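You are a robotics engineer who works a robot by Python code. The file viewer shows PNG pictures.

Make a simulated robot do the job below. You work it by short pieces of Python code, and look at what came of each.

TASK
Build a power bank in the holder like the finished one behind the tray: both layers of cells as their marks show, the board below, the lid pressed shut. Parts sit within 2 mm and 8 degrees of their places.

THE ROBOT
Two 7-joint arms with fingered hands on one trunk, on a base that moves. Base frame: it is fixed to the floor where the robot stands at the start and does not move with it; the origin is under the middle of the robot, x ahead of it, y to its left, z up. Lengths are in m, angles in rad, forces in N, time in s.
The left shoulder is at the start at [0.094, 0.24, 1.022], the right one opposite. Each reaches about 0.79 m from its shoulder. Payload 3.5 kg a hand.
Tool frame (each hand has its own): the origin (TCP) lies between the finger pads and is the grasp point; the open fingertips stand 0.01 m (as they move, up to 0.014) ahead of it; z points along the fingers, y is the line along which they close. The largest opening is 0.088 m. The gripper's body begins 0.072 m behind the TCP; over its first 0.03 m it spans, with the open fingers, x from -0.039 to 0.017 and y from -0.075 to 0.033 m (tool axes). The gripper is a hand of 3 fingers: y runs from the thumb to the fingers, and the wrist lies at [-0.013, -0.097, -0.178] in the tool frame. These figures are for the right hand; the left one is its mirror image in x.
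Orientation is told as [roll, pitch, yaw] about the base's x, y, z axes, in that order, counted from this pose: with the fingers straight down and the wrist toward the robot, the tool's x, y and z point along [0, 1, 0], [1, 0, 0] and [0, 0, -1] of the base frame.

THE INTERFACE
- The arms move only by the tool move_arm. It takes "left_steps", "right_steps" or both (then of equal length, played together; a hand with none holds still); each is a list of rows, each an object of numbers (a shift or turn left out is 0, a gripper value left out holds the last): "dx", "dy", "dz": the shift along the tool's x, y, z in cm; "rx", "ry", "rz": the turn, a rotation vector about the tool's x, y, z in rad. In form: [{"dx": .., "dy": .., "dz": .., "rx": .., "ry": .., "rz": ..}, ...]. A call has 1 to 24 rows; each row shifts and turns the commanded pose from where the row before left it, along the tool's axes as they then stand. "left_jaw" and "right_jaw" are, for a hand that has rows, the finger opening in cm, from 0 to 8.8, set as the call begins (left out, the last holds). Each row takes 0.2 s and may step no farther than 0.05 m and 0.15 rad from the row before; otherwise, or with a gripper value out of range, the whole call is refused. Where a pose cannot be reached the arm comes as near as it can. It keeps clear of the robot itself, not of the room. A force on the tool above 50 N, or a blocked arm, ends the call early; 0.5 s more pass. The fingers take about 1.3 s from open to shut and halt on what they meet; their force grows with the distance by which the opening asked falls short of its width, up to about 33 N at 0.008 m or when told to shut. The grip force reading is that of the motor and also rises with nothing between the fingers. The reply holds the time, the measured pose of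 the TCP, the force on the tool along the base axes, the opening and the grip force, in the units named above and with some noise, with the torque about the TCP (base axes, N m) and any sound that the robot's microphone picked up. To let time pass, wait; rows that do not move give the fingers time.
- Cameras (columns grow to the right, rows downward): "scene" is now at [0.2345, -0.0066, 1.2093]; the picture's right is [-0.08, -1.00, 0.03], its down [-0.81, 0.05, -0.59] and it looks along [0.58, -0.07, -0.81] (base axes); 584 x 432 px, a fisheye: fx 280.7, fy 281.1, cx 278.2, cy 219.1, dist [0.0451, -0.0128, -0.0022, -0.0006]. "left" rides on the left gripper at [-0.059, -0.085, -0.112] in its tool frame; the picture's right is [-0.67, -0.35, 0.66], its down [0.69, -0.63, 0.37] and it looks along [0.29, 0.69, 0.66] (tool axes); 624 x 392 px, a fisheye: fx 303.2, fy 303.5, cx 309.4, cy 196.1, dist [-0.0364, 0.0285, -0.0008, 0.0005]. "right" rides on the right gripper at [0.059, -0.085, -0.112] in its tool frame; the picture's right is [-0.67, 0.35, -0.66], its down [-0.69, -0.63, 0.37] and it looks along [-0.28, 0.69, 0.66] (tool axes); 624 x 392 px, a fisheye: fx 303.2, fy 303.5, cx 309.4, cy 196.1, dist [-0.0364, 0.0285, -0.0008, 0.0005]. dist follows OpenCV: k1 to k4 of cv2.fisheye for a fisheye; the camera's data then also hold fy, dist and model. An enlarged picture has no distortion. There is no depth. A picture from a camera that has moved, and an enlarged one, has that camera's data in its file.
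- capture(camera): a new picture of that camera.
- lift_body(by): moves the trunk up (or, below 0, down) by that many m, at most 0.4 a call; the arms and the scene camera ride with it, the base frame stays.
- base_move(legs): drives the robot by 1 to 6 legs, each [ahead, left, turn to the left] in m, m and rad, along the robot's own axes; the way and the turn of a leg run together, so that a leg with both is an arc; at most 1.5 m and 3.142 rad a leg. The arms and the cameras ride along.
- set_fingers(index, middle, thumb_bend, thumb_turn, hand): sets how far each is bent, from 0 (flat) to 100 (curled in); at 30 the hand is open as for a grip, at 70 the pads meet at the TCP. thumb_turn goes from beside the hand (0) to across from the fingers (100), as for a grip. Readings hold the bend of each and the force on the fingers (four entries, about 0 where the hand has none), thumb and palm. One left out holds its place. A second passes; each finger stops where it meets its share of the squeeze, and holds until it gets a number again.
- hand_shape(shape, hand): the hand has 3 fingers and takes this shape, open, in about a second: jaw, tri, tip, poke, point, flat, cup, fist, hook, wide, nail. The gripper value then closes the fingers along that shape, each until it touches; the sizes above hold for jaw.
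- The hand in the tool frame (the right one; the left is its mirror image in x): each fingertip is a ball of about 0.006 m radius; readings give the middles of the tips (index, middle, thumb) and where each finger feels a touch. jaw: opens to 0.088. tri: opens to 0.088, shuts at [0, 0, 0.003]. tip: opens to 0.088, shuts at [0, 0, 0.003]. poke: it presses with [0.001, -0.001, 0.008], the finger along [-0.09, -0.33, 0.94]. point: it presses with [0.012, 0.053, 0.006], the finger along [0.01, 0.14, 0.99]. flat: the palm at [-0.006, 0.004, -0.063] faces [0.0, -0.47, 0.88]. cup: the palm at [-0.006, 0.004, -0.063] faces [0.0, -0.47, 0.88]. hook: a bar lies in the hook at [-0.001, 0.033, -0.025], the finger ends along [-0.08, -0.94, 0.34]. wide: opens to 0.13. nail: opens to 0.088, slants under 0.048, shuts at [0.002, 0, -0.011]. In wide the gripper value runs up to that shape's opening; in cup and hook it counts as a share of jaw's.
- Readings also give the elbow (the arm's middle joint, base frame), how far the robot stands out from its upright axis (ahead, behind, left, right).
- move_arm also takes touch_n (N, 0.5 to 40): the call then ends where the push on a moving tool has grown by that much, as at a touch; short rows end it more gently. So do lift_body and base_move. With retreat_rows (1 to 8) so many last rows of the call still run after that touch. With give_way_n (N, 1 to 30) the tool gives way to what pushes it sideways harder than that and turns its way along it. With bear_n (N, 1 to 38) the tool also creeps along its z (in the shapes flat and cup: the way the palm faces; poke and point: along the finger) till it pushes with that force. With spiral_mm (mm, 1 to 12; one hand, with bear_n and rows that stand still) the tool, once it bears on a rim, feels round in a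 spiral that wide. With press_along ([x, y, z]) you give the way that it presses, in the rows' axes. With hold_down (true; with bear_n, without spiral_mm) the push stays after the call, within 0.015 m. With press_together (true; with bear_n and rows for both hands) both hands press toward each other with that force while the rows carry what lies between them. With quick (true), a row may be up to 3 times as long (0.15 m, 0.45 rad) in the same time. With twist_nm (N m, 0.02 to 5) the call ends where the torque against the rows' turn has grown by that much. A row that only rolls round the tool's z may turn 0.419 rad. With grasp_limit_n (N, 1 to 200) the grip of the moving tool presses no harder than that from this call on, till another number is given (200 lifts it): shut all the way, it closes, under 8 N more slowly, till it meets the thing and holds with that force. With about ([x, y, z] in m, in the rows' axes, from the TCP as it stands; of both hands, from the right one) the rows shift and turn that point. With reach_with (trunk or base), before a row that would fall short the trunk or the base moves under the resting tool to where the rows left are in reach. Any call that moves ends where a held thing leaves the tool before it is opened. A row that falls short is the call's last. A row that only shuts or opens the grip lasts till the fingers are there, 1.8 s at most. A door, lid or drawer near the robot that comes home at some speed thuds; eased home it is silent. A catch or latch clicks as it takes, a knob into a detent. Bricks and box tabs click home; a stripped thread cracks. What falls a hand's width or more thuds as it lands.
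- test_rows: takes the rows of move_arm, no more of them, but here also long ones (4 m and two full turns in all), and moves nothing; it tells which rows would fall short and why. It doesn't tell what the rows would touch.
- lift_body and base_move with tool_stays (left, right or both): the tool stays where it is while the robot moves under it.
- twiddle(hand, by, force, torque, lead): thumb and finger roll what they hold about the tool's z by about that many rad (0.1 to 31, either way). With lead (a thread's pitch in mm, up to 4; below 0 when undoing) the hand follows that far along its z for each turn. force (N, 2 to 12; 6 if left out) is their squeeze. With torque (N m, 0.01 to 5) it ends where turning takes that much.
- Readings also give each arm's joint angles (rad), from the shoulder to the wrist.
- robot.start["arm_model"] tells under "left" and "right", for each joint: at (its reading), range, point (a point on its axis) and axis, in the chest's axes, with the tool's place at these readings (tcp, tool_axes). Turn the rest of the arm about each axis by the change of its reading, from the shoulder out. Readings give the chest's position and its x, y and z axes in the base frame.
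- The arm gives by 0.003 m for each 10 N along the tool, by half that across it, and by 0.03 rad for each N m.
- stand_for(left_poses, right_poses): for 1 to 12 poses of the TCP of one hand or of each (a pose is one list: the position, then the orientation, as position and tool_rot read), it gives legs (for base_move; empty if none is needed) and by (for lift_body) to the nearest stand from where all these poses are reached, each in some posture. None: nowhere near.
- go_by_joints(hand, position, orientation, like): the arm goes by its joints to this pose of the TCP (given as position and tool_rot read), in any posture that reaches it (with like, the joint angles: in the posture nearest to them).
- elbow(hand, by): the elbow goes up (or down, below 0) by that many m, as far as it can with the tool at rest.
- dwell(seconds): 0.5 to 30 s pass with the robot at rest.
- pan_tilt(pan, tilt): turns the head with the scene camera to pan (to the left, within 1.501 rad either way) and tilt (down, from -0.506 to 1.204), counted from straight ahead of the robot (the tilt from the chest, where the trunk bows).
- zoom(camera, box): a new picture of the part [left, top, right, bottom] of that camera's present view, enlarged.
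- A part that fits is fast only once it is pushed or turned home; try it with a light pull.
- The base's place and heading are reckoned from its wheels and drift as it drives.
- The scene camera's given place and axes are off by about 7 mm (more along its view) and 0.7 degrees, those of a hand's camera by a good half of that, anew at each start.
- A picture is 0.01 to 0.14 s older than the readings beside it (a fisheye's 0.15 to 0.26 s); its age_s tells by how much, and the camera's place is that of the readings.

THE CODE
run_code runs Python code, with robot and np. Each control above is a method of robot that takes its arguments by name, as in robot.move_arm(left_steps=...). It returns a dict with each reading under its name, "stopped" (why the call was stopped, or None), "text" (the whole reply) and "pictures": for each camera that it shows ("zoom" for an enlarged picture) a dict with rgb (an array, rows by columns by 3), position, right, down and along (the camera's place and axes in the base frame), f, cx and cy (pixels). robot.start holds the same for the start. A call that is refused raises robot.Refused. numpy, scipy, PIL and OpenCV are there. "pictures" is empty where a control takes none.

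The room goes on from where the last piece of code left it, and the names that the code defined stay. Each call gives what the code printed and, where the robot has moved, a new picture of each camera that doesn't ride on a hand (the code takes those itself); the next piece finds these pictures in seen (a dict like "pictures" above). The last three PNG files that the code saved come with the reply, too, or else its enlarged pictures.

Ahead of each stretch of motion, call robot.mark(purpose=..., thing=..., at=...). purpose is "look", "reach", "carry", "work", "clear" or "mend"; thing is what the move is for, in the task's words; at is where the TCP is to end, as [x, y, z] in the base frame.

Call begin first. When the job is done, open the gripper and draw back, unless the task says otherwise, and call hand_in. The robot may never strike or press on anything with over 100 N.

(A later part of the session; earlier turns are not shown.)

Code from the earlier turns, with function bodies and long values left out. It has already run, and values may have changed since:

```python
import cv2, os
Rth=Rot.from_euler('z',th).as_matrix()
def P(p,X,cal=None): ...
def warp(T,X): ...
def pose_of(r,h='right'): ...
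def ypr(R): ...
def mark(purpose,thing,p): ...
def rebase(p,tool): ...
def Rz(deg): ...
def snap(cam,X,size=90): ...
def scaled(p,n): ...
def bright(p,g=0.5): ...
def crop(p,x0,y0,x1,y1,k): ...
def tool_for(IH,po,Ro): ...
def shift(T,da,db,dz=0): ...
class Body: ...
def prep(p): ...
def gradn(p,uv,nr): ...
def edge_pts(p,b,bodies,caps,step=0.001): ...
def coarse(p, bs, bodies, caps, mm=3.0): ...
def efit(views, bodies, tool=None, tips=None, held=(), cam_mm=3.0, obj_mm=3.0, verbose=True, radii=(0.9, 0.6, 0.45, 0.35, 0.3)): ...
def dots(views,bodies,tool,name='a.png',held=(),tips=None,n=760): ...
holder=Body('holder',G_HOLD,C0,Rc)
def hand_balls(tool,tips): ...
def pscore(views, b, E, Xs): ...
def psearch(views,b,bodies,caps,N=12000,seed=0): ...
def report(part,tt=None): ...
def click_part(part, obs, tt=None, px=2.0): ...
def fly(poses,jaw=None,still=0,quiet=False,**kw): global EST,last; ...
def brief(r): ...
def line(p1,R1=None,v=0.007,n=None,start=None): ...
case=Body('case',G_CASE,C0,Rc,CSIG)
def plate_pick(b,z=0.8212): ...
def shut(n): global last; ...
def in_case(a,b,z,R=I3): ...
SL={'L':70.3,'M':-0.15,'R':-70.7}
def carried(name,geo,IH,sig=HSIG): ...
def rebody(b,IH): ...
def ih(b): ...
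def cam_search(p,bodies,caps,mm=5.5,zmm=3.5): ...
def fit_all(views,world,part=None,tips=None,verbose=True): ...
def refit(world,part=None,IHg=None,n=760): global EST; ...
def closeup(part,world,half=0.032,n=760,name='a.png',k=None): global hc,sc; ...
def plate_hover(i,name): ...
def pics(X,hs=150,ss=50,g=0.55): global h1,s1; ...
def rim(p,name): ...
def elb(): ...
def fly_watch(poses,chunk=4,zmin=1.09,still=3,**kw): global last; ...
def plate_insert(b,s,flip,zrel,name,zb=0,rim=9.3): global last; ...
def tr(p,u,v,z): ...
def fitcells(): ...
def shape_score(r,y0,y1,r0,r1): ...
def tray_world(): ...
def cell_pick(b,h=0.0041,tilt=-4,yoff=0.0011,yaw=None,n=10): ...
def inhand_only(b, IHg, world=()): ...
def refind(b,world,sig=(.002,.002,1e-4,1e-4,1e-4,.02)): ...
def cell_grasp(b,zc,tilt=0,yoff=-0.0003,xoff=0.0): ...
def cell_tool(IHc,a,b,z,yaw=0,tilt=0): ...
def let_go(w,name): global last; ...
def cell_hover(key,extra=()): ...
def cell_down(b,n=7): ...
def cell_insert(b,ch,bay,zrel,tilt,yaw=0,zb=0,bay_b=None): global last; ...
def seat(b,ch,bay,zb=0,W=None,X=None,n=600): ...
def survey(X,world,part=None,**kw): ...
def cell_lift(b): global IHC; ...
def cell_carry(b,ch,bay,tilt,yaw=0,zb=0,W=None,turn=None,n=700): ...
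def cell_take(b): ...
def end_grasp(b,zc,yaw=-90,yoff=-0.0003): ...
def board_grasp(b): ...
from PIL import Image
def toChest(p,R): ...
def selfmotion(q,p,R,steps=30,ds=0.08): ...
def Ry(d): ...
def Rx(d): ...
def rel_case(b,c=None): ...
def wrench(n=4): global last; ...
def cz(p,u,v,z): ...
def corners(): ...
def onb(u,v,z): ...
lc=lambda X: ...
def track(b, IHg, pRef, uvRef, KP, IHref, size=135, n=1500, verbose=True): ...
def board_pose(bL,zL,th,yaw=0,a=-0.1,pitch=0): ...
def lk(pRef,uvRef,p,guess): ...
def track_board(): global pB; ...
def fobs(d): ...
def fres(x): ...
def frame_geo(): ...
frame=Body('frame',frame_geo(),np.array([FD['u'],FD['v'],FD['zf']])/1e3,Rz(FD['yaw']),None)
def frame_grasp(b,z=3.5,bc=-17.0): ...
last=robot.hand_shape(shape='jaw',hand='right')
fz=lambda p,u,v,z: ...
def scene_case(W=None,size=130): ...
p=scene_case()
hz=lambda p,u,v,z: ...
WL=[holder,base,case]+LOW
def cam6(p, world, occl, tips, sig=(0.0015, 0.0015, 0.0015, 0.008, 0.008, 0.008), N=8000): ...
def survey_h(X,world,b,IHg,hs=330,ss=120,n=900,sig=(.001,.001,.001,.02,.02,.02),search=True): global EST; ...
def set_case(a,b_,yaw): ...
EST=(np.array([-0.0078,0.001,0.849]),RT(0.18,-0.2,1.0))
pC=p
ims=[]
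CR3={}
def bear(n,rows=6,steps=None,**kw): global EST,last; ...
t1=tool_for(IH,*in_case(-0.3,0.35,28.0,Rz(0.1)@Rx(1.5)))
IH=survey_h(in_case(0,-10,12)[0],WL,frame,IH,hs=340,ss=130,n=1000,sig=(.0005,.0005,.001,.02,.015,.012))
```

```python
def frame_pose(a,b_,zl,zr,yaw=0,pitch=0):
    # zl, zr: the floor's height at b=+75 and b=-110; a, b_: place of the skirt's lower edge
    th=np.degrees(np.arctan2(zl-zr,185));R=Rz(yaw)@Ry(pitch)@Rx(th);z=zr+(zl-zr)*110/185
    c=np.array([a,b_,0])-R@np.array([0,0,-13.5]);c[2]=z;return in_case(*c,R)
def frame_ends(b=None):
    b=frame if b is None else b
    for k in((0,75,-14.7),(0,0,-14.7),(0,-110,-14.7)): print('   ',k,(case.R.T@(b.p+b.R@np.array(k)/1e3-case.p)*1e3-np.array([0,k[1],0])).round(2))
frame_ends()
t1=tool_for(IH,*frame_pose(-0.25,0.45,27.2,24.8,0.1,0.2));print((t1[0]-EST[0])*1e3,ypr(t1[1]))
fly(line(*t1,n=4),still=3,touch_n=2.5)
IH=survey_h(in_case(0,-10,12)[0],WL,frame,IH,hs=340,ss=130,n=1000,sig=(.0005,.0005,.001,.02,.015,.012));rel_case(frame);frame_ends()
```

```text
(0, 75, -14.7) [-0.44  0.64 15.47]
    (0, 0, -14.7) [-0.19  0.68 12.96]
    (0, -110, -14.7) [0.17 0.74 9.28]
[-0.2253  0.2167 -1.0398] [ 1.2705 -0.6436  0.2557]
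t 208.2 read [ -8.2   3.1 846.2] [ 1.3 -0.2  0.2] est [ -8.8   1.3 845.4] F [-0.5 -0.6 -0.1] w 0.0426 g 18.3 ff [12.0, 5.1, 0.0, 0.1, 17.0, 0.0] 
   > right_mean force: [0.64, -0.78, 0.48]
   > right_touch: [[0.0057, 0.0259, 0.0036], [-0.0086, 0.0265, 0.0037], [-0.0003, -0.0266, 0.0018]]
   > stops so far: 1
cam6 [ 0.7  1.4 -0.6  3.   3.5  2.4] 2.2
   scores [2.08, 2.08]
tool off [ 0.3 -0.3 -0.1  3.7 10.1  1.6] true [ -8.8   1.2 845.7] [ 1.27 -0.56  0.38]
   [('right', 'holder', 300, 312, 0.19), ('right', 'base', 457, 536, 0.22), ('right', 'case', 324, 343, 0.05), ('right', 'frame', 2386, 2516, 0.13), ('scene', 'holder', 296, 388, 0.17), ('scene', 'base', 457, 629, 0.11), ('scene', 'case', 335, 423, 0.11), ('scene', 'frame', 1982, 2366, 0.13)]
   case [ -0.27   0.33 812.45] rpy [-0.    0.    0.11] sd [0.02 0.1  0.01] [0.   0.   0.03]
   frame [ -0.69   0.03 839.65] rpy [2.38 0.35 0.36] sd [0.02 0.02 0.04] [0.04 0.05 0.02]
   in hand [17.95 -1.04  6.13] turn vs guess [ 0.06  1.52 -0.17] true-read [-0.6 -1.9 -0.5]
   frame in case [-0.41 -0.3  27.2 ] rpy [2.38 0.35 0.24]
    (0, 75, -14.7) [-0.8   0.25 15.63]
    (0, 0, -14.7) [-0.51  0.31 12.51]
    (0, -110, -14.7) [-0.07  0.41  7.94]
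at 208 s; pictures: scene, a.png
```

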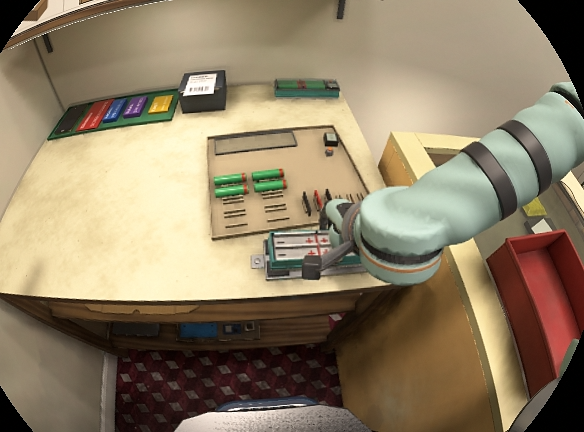

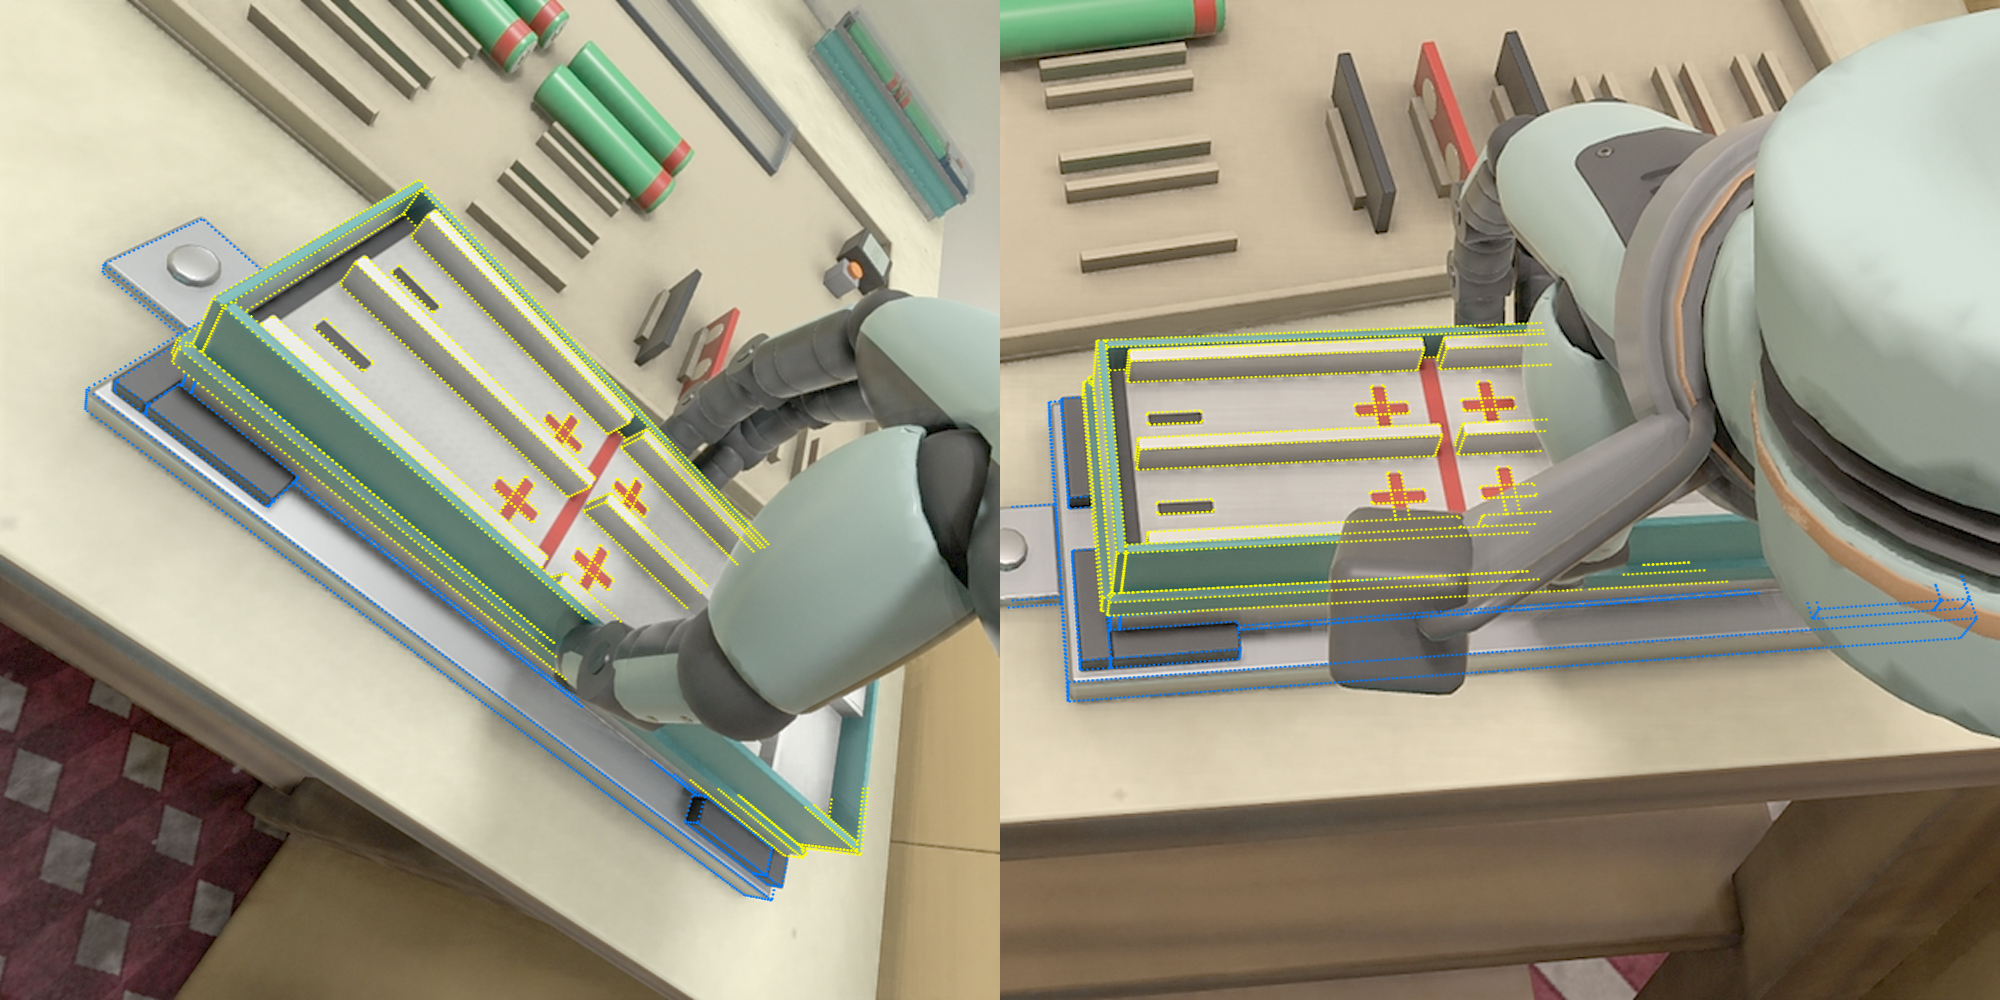

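```python
mark('mend','upper frame',tool_for(IH,*in_case(-0.1,0,21.5))[0])
# expect about half a degree of spring-back in the grip
t1=tool_for(IH,*frame_pose(-0.35,0.4,33.3,25.3,0.1,0.2));t2=tool_for(IH,*frame_pose(-0.35,1.6,33.3,25.3,0.1,0.2))
print((t2[0]-EST[0])*1e3,ypr(t2[1]))
fly(line(*t1,n=2)+line(*t2,n=2,start=t1),still=3,touch_n=3)
IH=survey_h(in_case(0,-10,12)[0],WL,frame,IH,hs=340,ss=130,n=1000,sig=(.0005,.0005,.001,.02,.015,.012));rel_case(frame);frame_ends()
```

```text
[0.0275 1.3006 2.8311] [ 1.1266 -0.7106  0.4748]
t 209.8 read [ -7.4   2.6 847.5] [ 1.4 -0.3  0.2] est [ -8.8   2.5 848.5] F [ 0.4 -0.3 -1.2] w 0.0426 g 17.9 ff [11.5, 5.4, 0.0, 0.1, 16.9, 0.0] 
   > right_mean force: [-0.06, -0.28, -0.45]
   > right_touch: [[0.005, 0.026, 0.0026], [-0.009, 0.0267, 0.0041], [-0.0018, -0.0264, 0.002]]
   > stops so far: 1
cam6 [ 1.1  0.9 -0.7  5.6  0.9 -1.7] 2.05
   scores [2.1, 2.1]
tool off [ 0.3 -0.2 -0.1  1.9  7.9  0.9] true [ -8.8   2.1 848.1] [ 1.32 -0.64  0.33]
   [('right', 'holder', 305, 314, 0.26), ('right', 'base', 453, 534, 0.22), ('right', 'case', 422, 449, 0.08), ('right', 'frame', 2379, 2520, 0.13), ('scene', 'holder', 284, 390, 0.17), ('scene', 'base', 429, 627, 0.11), ('scene', 'case', 346, 459, 0.1), ('scene', 'frame', 1966, 2363, 0.13)]
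   case [ -0.25   0.2  812.45] rpy [-0.    0.    0.11] sd [0.02 0.07 0.01] [0.   0.   0.02]
   frame [ -0.86   0.78 841.26] rpy [0.56 0.15 1.12] sd [0.02 0.02 0.04] [0.03 0.05 0.02]
   in hand [17.78 -1.19  6.94] turn vs guess [-0.12 -1.76 -0.74] true-read [-1.4 -0.6  0.6]
   frame in case [-0.6   0.58 28.8 ] rpy [0.56 0.15 1.  ]
    (0, 75, -14.7) [-1.95  0.71 14.84]
    (0, 0, -14.7) [-0.64  0.72 14.11]
    (0, -110, -14.7) [ 1.29  0.75 13.03]
at 210 s; pictures: scene, a.png
```

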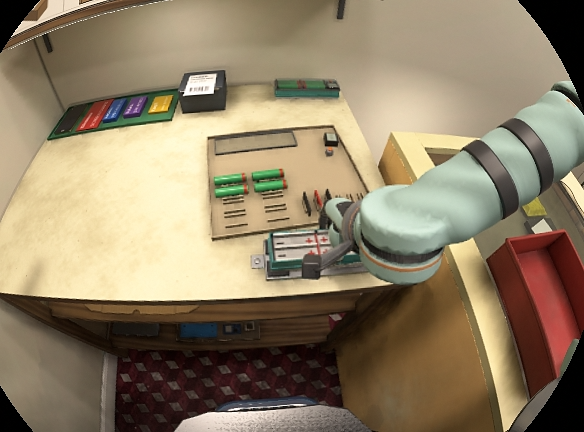

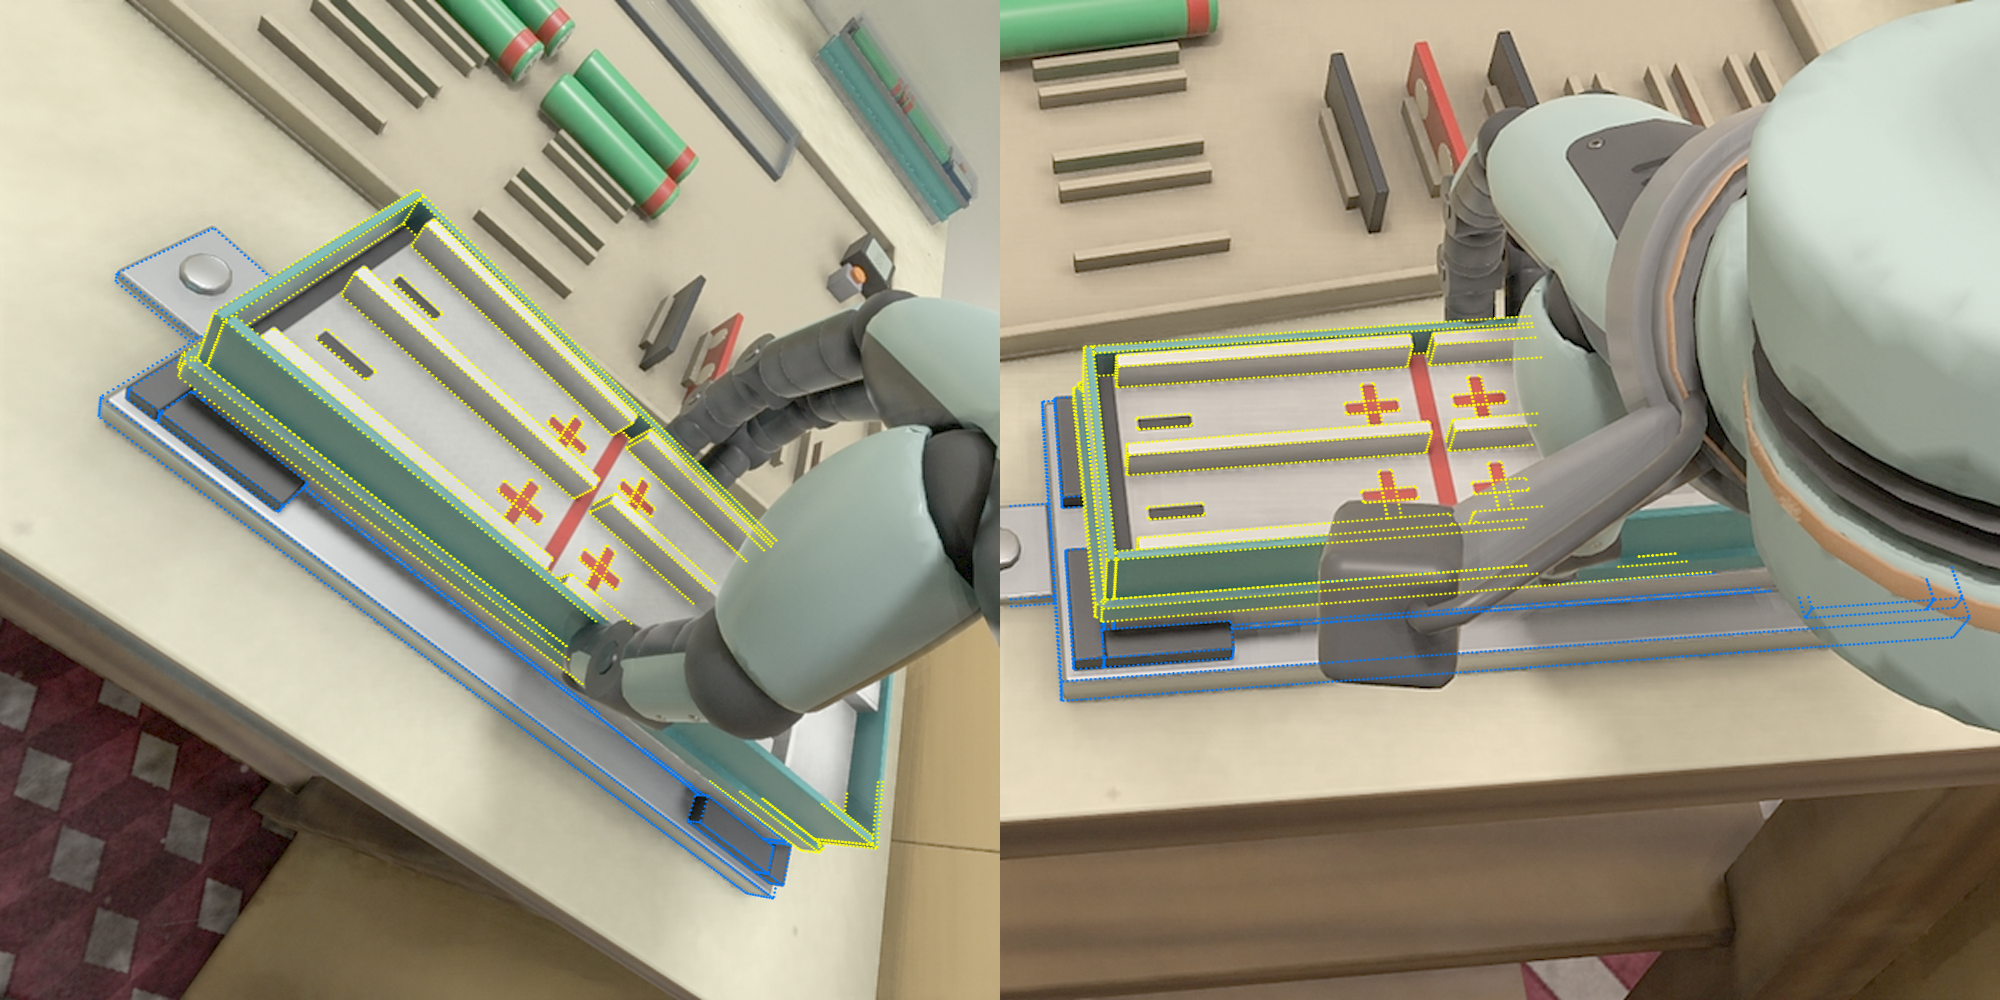

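```python
t1=tool_for(IH,*frame_pose(-0.4,1.2,29.5,27.7,0.1,0.1));t2=tool_for(IH,*frame_pose(-0.4,1.1,26.5,25.5,0.1,0.1))
print((t2[0]-EST[0])*1e3,ypr(t2[1]))
fly(line(*t1,n=2)+line(*t2,n=3,start=t1),still=3,touch_n=2.5)
IH=survey_h(in_case(0,-10,12)[0],WL,frame,IH,hs=340,ss=130,n=1000,sig=(.0005,.0005,.001,.02,.015,.012));rel_case(frame);frame_ends()
```

```text
[-0.0713  0.4561 -2.6321] [ 0.4146 -0.6941  0.0827]
t 211.7 read [ -7.9   3.9 845.1] [ 0.5 -0.5  0.1] est [ -8.9   2.5 845.5] F [ 0.1  0.1 -0.7] w 0.0427 g 18.1 ff [11.7, 5.4, 0.0, 0.1, 17.1, 0.0] 
   > right_mean force: [-0.11, 0.1, -0.32]
   > right_touch: [[0.0054, 0.0258, 0.0031], [-0.0094, 0.026, 0.0039], [0.0002, -0.0256, 0.0018]]
   > stops so far: 1
cam6 [ 1.1  0.4 -0.8 -0.6  7.5  2. ] 2.26
   scores [2.1, 2.1]
tool off [ 0.3 -0.1 -0.1  1.9 10.3  1. ] true [ -9.    3.4 845.1] [ 0.39 -0.84  0.23]
   [('right', 'holder', 298, 312, 0.24), ('right', 'base', 450, 533, 0.2), ('right', 'case', 281, 299, 0.04), ('right', 'frame', 2352, 2498, 0.14), ('scene', 'holder', 301, 356, 0.17), ('scene', 'base', 441, 626, 0.11), ('scene', 'case', 251, 334, 0.1), ('scene', 'frame', 1930, 2324, 0.13)]
   case [ -0.29   0.25 812.45] rpy [-0.    0.    0.14] sd [0.02 0.16 0.01] [0.   0.   0.03]
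   frame [ -0.92   2.04 838.15] rpy [ 0.32 -0.15  0.71] sd [0.02 0.02 0.04] [0.04 0.05 0.02]
   in hand [17.69 -1.37  7.03] turn vs guess [-0.11 -0.13 -0.52] true-read [-1.2 -0.5  0. ]
   frame in case [-0.62  1.79 25.7 ] rpy [ 0.32 -0.15  0.56]
    (0, 75, -14.7) [-1.32  1.86 11.42]
    (0, 0, -14.7) [-0.58  1.87 11.  ]
    (0, -110, -14.7) [ 0.5   1.88 10.39]
at 212 s; pictures: scene, a.png
```

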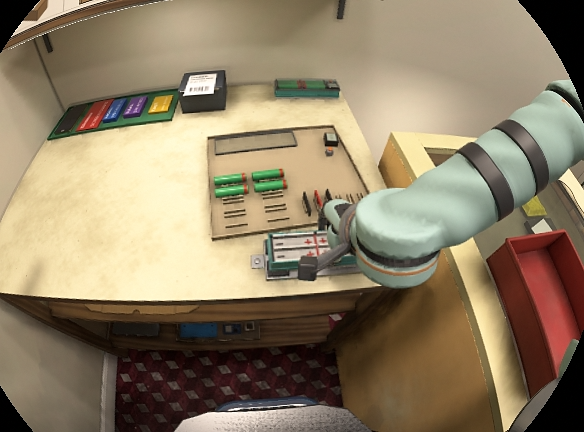

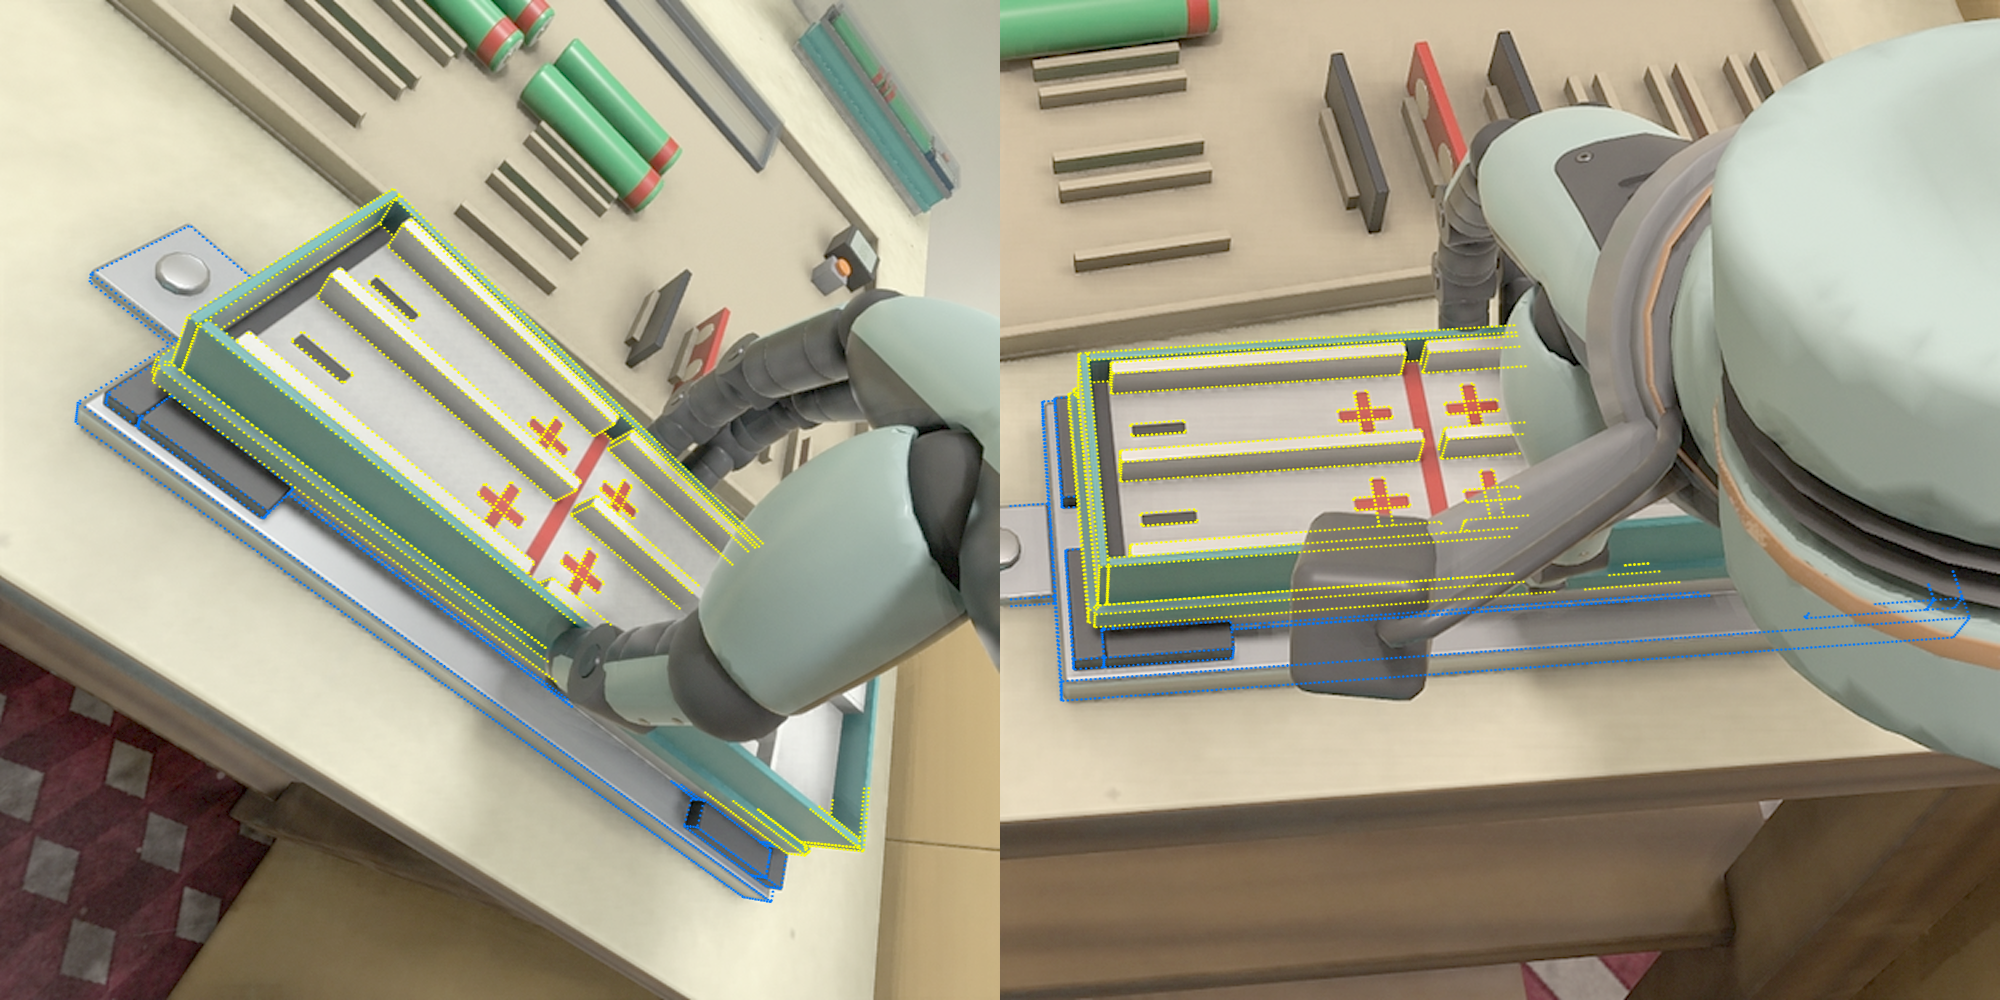

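```python
t1=tool_for(IH,*frame_pose(-0.15,0.2,25.3,25.3,-0.05,0.0))
print((t1[0]-EST[0])*1e3,ypr(t1[1]))
fly(line(*t1,n=3),still=3,touch_n=3)
IH=survey_h(in_case(0,-10,12)[0],WL,frame,IH,hs=340,ss=130,n=1000,sig=(.0005,.0005,.0007,.012,.012,.012));rel_case(frame);frame_ends()
```

```text
[ 0.327  -1.553  -0.3044] [-0.216  -0.6916 -0.0908]
t 213.4 read [ -8.    2.7 845. ] [ 0.1 -0.3 -0.5] est [ -8.7   1.9 844.8] F [ 0.3  0.4 -0.2] w 0.043 g 17.8 ff [11.6, 5.2, 0.0, 0.0, 17.4, 0.1] 
   > right_mean force: [-0.71, -0.3, -0.4]
   > right_touch: [[0.0043, 0.0256, 0.0025], [-0.009, 0.0263, 0.0043], [-0.0003, -0.0262, 0.0028]]
   > stops so far: 1
cam6 [ 0.5  0.7 -1.2  6.1  1.6 -3.2] 2.19
   scores [2.07, 2.07]
tool off [ 0.1 -0.1 -0.   2.1  6.4  1.7] true [ -8.6   2.1 845.3] [ 0.07 -0.65 -0.31]
   [('right', 'holder', 297, 305, 0.26), ('right', 'base', 460, 537, 0.24), ('right', 'case', 238, 324, 0.23), ('right', 'frame', 2382, 2528, 0.13), ('scene', 'holder', 315, 397, 0.18), ('scene', 'base', 445, 632, 0.11), ('scene', 'case', 287, 399, 0.29), ('scene', 'frame', 1931, 2338, 0.13)]
   case [ -0.44   0.36 812.45] rpy [-0.    0.    0.24] sd [0.03 0.08 0.01] [0.   0.   0.04]
   frame [ -0.21   1.37 838.31] rpy [ 0.29 -0.08 -0.5 ] sd [0.02 0.02 0.04] [0.03 0.05 0.02]
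   in hand [18.44 -1.19  6.88] turn vs guess [-0.12  0.51  0.88] true-read [-0.6 -0.6  0.3]
   frame in case [ 0.23  1.01 25.86] rpy [ 0.29 -0.08 -0.74]
    (0, 75, -14.7) [ 1.23  1.07 11.54]
    (0, 0, -14.7) [ 0.25  1.08 11.16]
    (0, -110, -14.7) [-1.17  1.09 10.6 ]
at 213 s; pictures: scene, a.png
```

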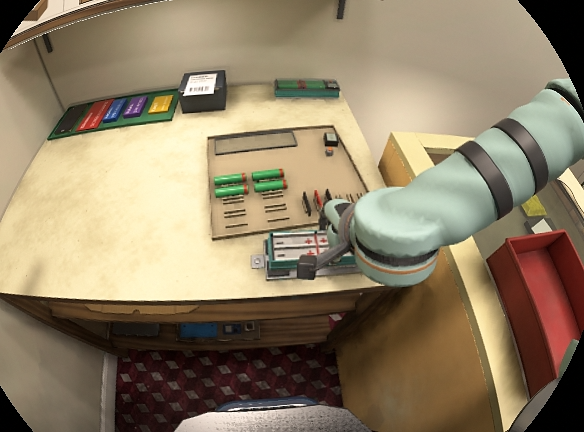

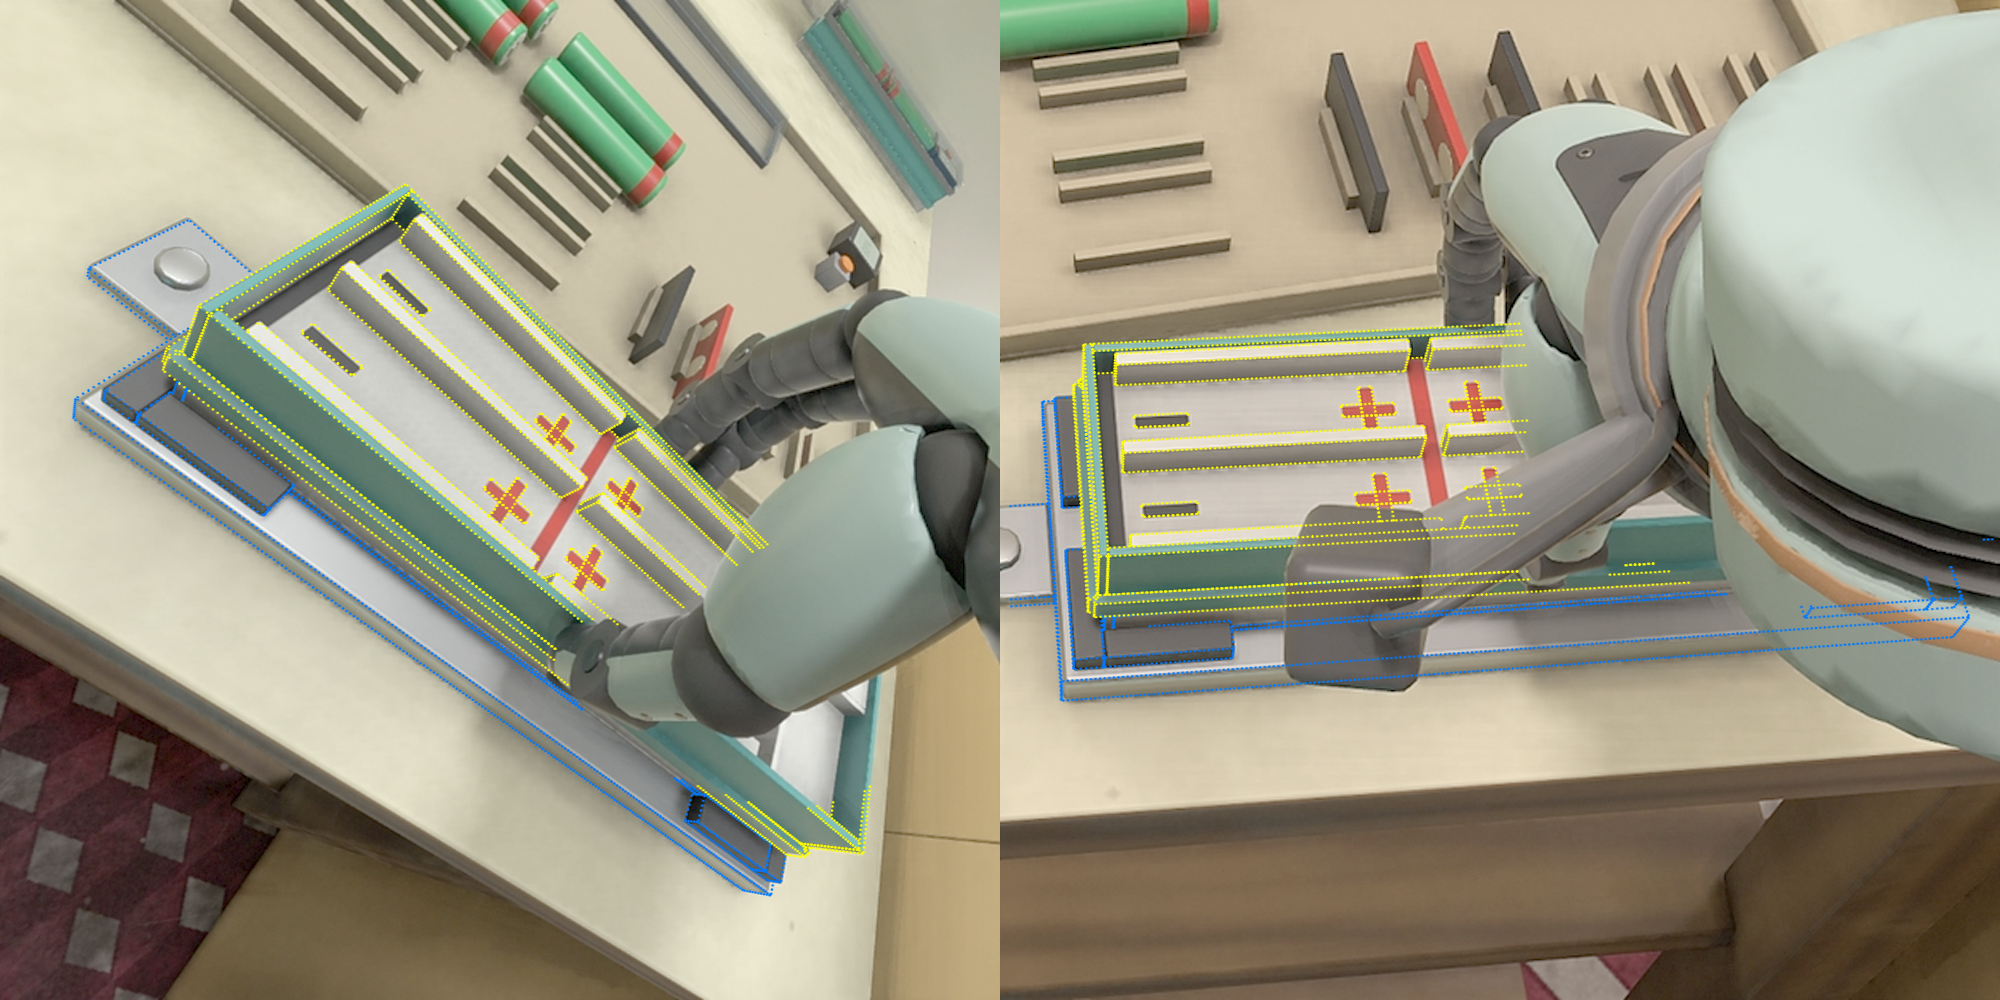

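```python
t1=shift(EST,0.0,-1.0,0.0)
fly(line(*t1,n=2),still=5,touch_n=3);print(np.array(last['right_mean force'])@Rth)
IH=survey_h(in_case(0,-10,12)[0],WL,frame,IH,hs=340,ss=130,n=1000,sig=(.0005,.0005,.0007,.012,.012,.012));rel_case(frame);frame_ends()
ims=[]
for cam,X,s in (('right',in_case(-27,70,10)[0],70),('scene',in_case(-27,72,10)[0],22),('right',in_case(-27,-100,8)[0],50)):
    ims.append(bright(scaled(snap(cam,X,s),660),0.55)['rgb'][:660,:660])
Image.fromarray(np.concatenate(ims,1)).save('a.png')
```

```text
t 215.0 read [ -9.2   1.7 844.5] [-0.1 -0.3 -0.4] est [ -8.6   1.1 845.3] F [-0.2  0.8 -0.9] w 0.043 g 18.2 ff [12.3, 5.8, 0.0, 0.0, 18.1, 0.1] 
   > right_mean force: [-0.04, 0.29, -0.65]
   > right_touch: [[0.0047, 0.0262, 0.0028], [-0.0088, 0.0255, 0.0044], [0.0001, -0.0262, 0.0023]]
   > stops so far: 1
[ 0.1307  0.2619 -0.65  ]
cam6 [ 0.1  1.9 -1.3  1.2  1.7  2.7] 2.2
   scores [2.08, 2.08]
tool off [ 0.1 -0.2 -0.1  2.3  6.4  1.4] true [ -8.7   0.1 845.1] [-0.03 -0.69 -0.37]
   [('right', 'holder', 283, 292, 0.21), ('right', 'base', 500, 586, 0.2), ('right', 'case', 266, 327, 0.35), ('right', 'frame', 2354, 2512, 0.14), ('scene', 'holder', 333, 406, 0.18), ('scene', 'base', 446, 626, 0.11), ('scene', 'case', 293, 391, 0.14), ('scene', 'frame', 1920, 2326, 0.13)]
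   case [ -0.35   0.29 812.45] rpy [-0.    0.    0.51] sd [0.03 0.07 0.01] [0.   0.   0.03]
   frame [ -0.23  -1.   837.99] rpy [-0.16  0.01 -0.22] sd [0.02 0.02 0.04] [0.04 0.05 0.02]
   in hand [18.05 -1.09  7.01] turn vs guess [ 0.13 -0.39 -0.39] true-read [ 0.5 -1.6  0.6]
   frame in case [ 0.11 -1.29 25.54] rpy [-0.16  0.01 -0.73]
    (0, 75, -14.7) [ 1.06 -1.34 10.63]
    (0, 0, -14.7) [ 0.11 -1.33 10.84]
    (0, -110, -14.7) [-1.29 -1.32 11.14]
at 215 s; pictures: scene, a.png
```

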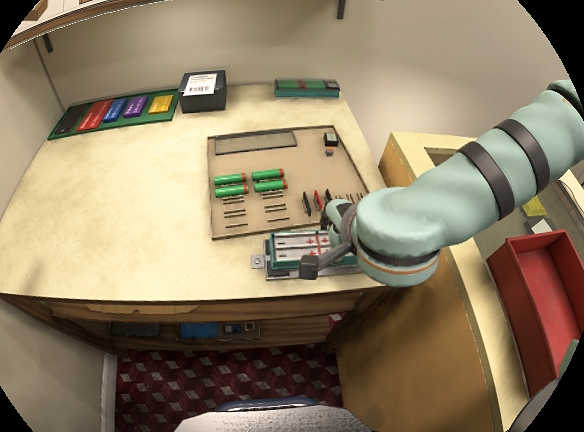

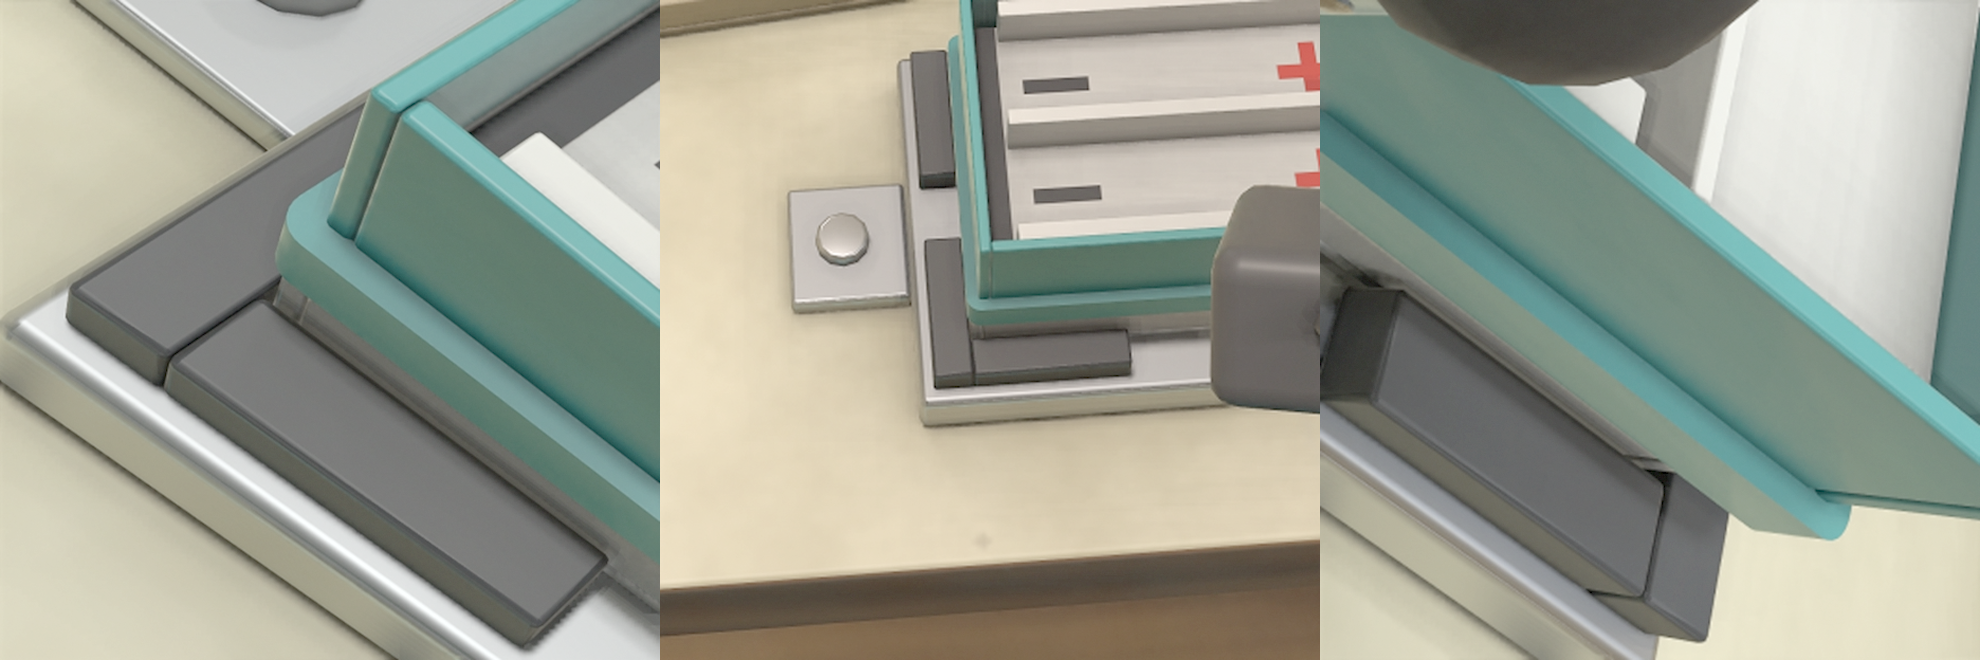

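```python
T_=[rebase(scaled(snap('right',holder.p+holder.R@np.array([-27,b_,-2])/1e3,70),900),EST) for b_ in(70,40,15,-65,-95)]
def strip(T,z,b0,b1,a0=-36,a1=-20,res=0.05):
    A,B=np.meshgrid(np.arange(a1,a0,-res),np.arange(b1,b0,-res*3),indexing='ij')
    X=holder.p+np.stack([A,B,np.full_like(A,z)],-1)/1e3@holder.R.T
    im=(255*(warp(T,X)/255.)**0.55).astype(np.uint8).copy()
    for a in range(int(a0)+1,int(a1)):
        y=int((a1-a)/res);im[y,::40]=(255,0,0);im[y,1::40]=(255,0,0)
        if a%2==0: cv2.putText(im,str(a),(2,y+4),0,0.4,(255,255,0),1)
    return im
Image.fromarray(np.concatenate([strip(T_,-2,-120,85),strip(T_,3,-120,85)],0)).save('a.png')
```

```text
at 215 s; pictures: a.png
```

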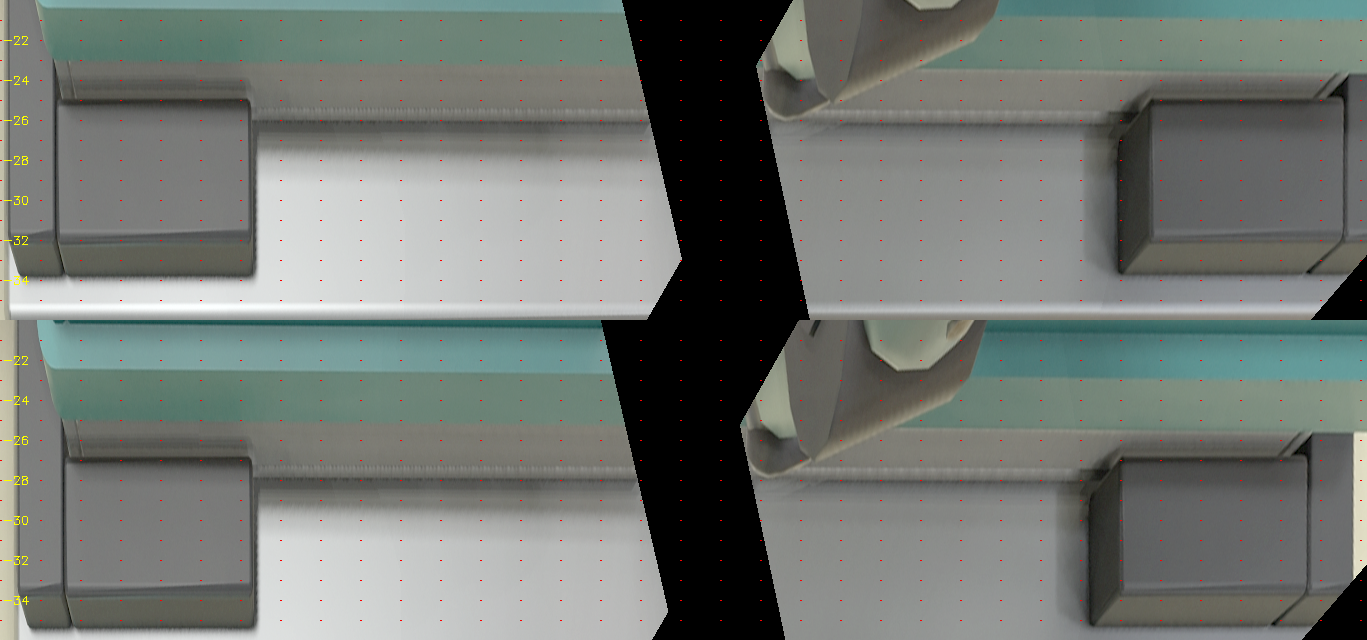

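```python
set_case(0.15,0.45,-0.02);case.sig=[.0002,.0001,1e-5,1e-5,1e-5,.001]
frame_ends()
t1=tool_for(IH,*frame_pose(-0.05,-0.1,25.2,25.2,0,0.0));t2=tool_for(IH,*frame_pose(-0.05,0.0,20.6,20.6,0,0.0))
print((t1[0]-EST[0])*1e3,ypr(t1[1]))
mark('carry','upper frame',t2[0])
fly(line(*t1,n=3)+line(*t2,n=5,start=t1),still=2,touch_n=4)
IH=survey_h(in_case(0,-10,12)[0],WL,frame,IH,hs=340,ss=130,n=1000,sig=(.0005,.0005,.001,.015,.012,.012));rel_case(frame);frame_ends()
```

```text
(0, 75, -14.7) [-0.12 -1.49 10.64]
    (0, 0, -14.7) [-0.38 -1.49 10.85]
    (0, -110, -14.7) [-0.76 -1.49 11.15]
[ 0.3704  1.3366 -0.3965] [ 0.1643 -0.6991 -0.2078]
t 217.5 read [ -6.9   2.5 842.6] [-0.1 -0.3 -0.4] est [ -6.4   1.  843.2] F [ 0.1 -1.1 -1.8] w 0.0428 g 18.1 ff [11.6, 5.5, 0.0, 0.1, 17.1, 0.0] STOP stopped in row 10 (right hand): the force on the tool changed by as much as was asked; the
   > right_mean force: [0.48, -0.69, 4.9]
   > right_touch: [[0.0042, 0.0262, 0.0033], [-0.0087, 0.0261, 0.0044], [0.0004, -0.0263, 0.0026]]
   > heard: snap
   > stops so far: 1
cam6 [ 2.4  0.5  0.9  2.6 11.5  1.2] 2.1
   scores [2.06, 2.06]
tool off [ 0.3 -0.2  0.   1.7 13.8  1.2] true [ -8.5   1.6 841.5] [ 0.02 -0.65 -0.37]
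   [('right', 'holder', 276, 289, 0.21), ('right', 'base', 463, 540, 0.18), ('right', 'case', 248, 252, 0.08), ('right', 'frame', 2358, 2509, 0.12), ('scene', 'holder', 307, 355, 0.2), ('scene', 'base', 441, 630, 0.13), ('scene', 'case', 225, 320, 0.11), ('scene', 'frame', 1917, 2312, 0.13)]
   case [  0.34   0.18 812.45] rpy [-0.    0.    0.04] sd [0.03 0.09 0.01] [0.   0.   0.03]
   frame [ -0.34   0.39 834.5 ] rpy [ 0.35 -0.03  0.06] sd [0.02 0.02 0.04] [0.03 0.05 0.02]
   in hand [17.92 -1.35  6.92] turn vs guess [-0.08  0.52 -0.22] true-read [-1.7 -0.9 -1.1]
   frame in case [-0.68  0.22 22.05] rpy [ 0.35 -0.03  0.02]
    (0, 75, -14.7) [-0.7   0.3   7.81]
    (0, 0, -14.7) [-0.67  0.31  7.35]
    (0, -110, -14.7) [-0.62  0.31  6.67]
at 217 s; pictures: scene, a.png
```

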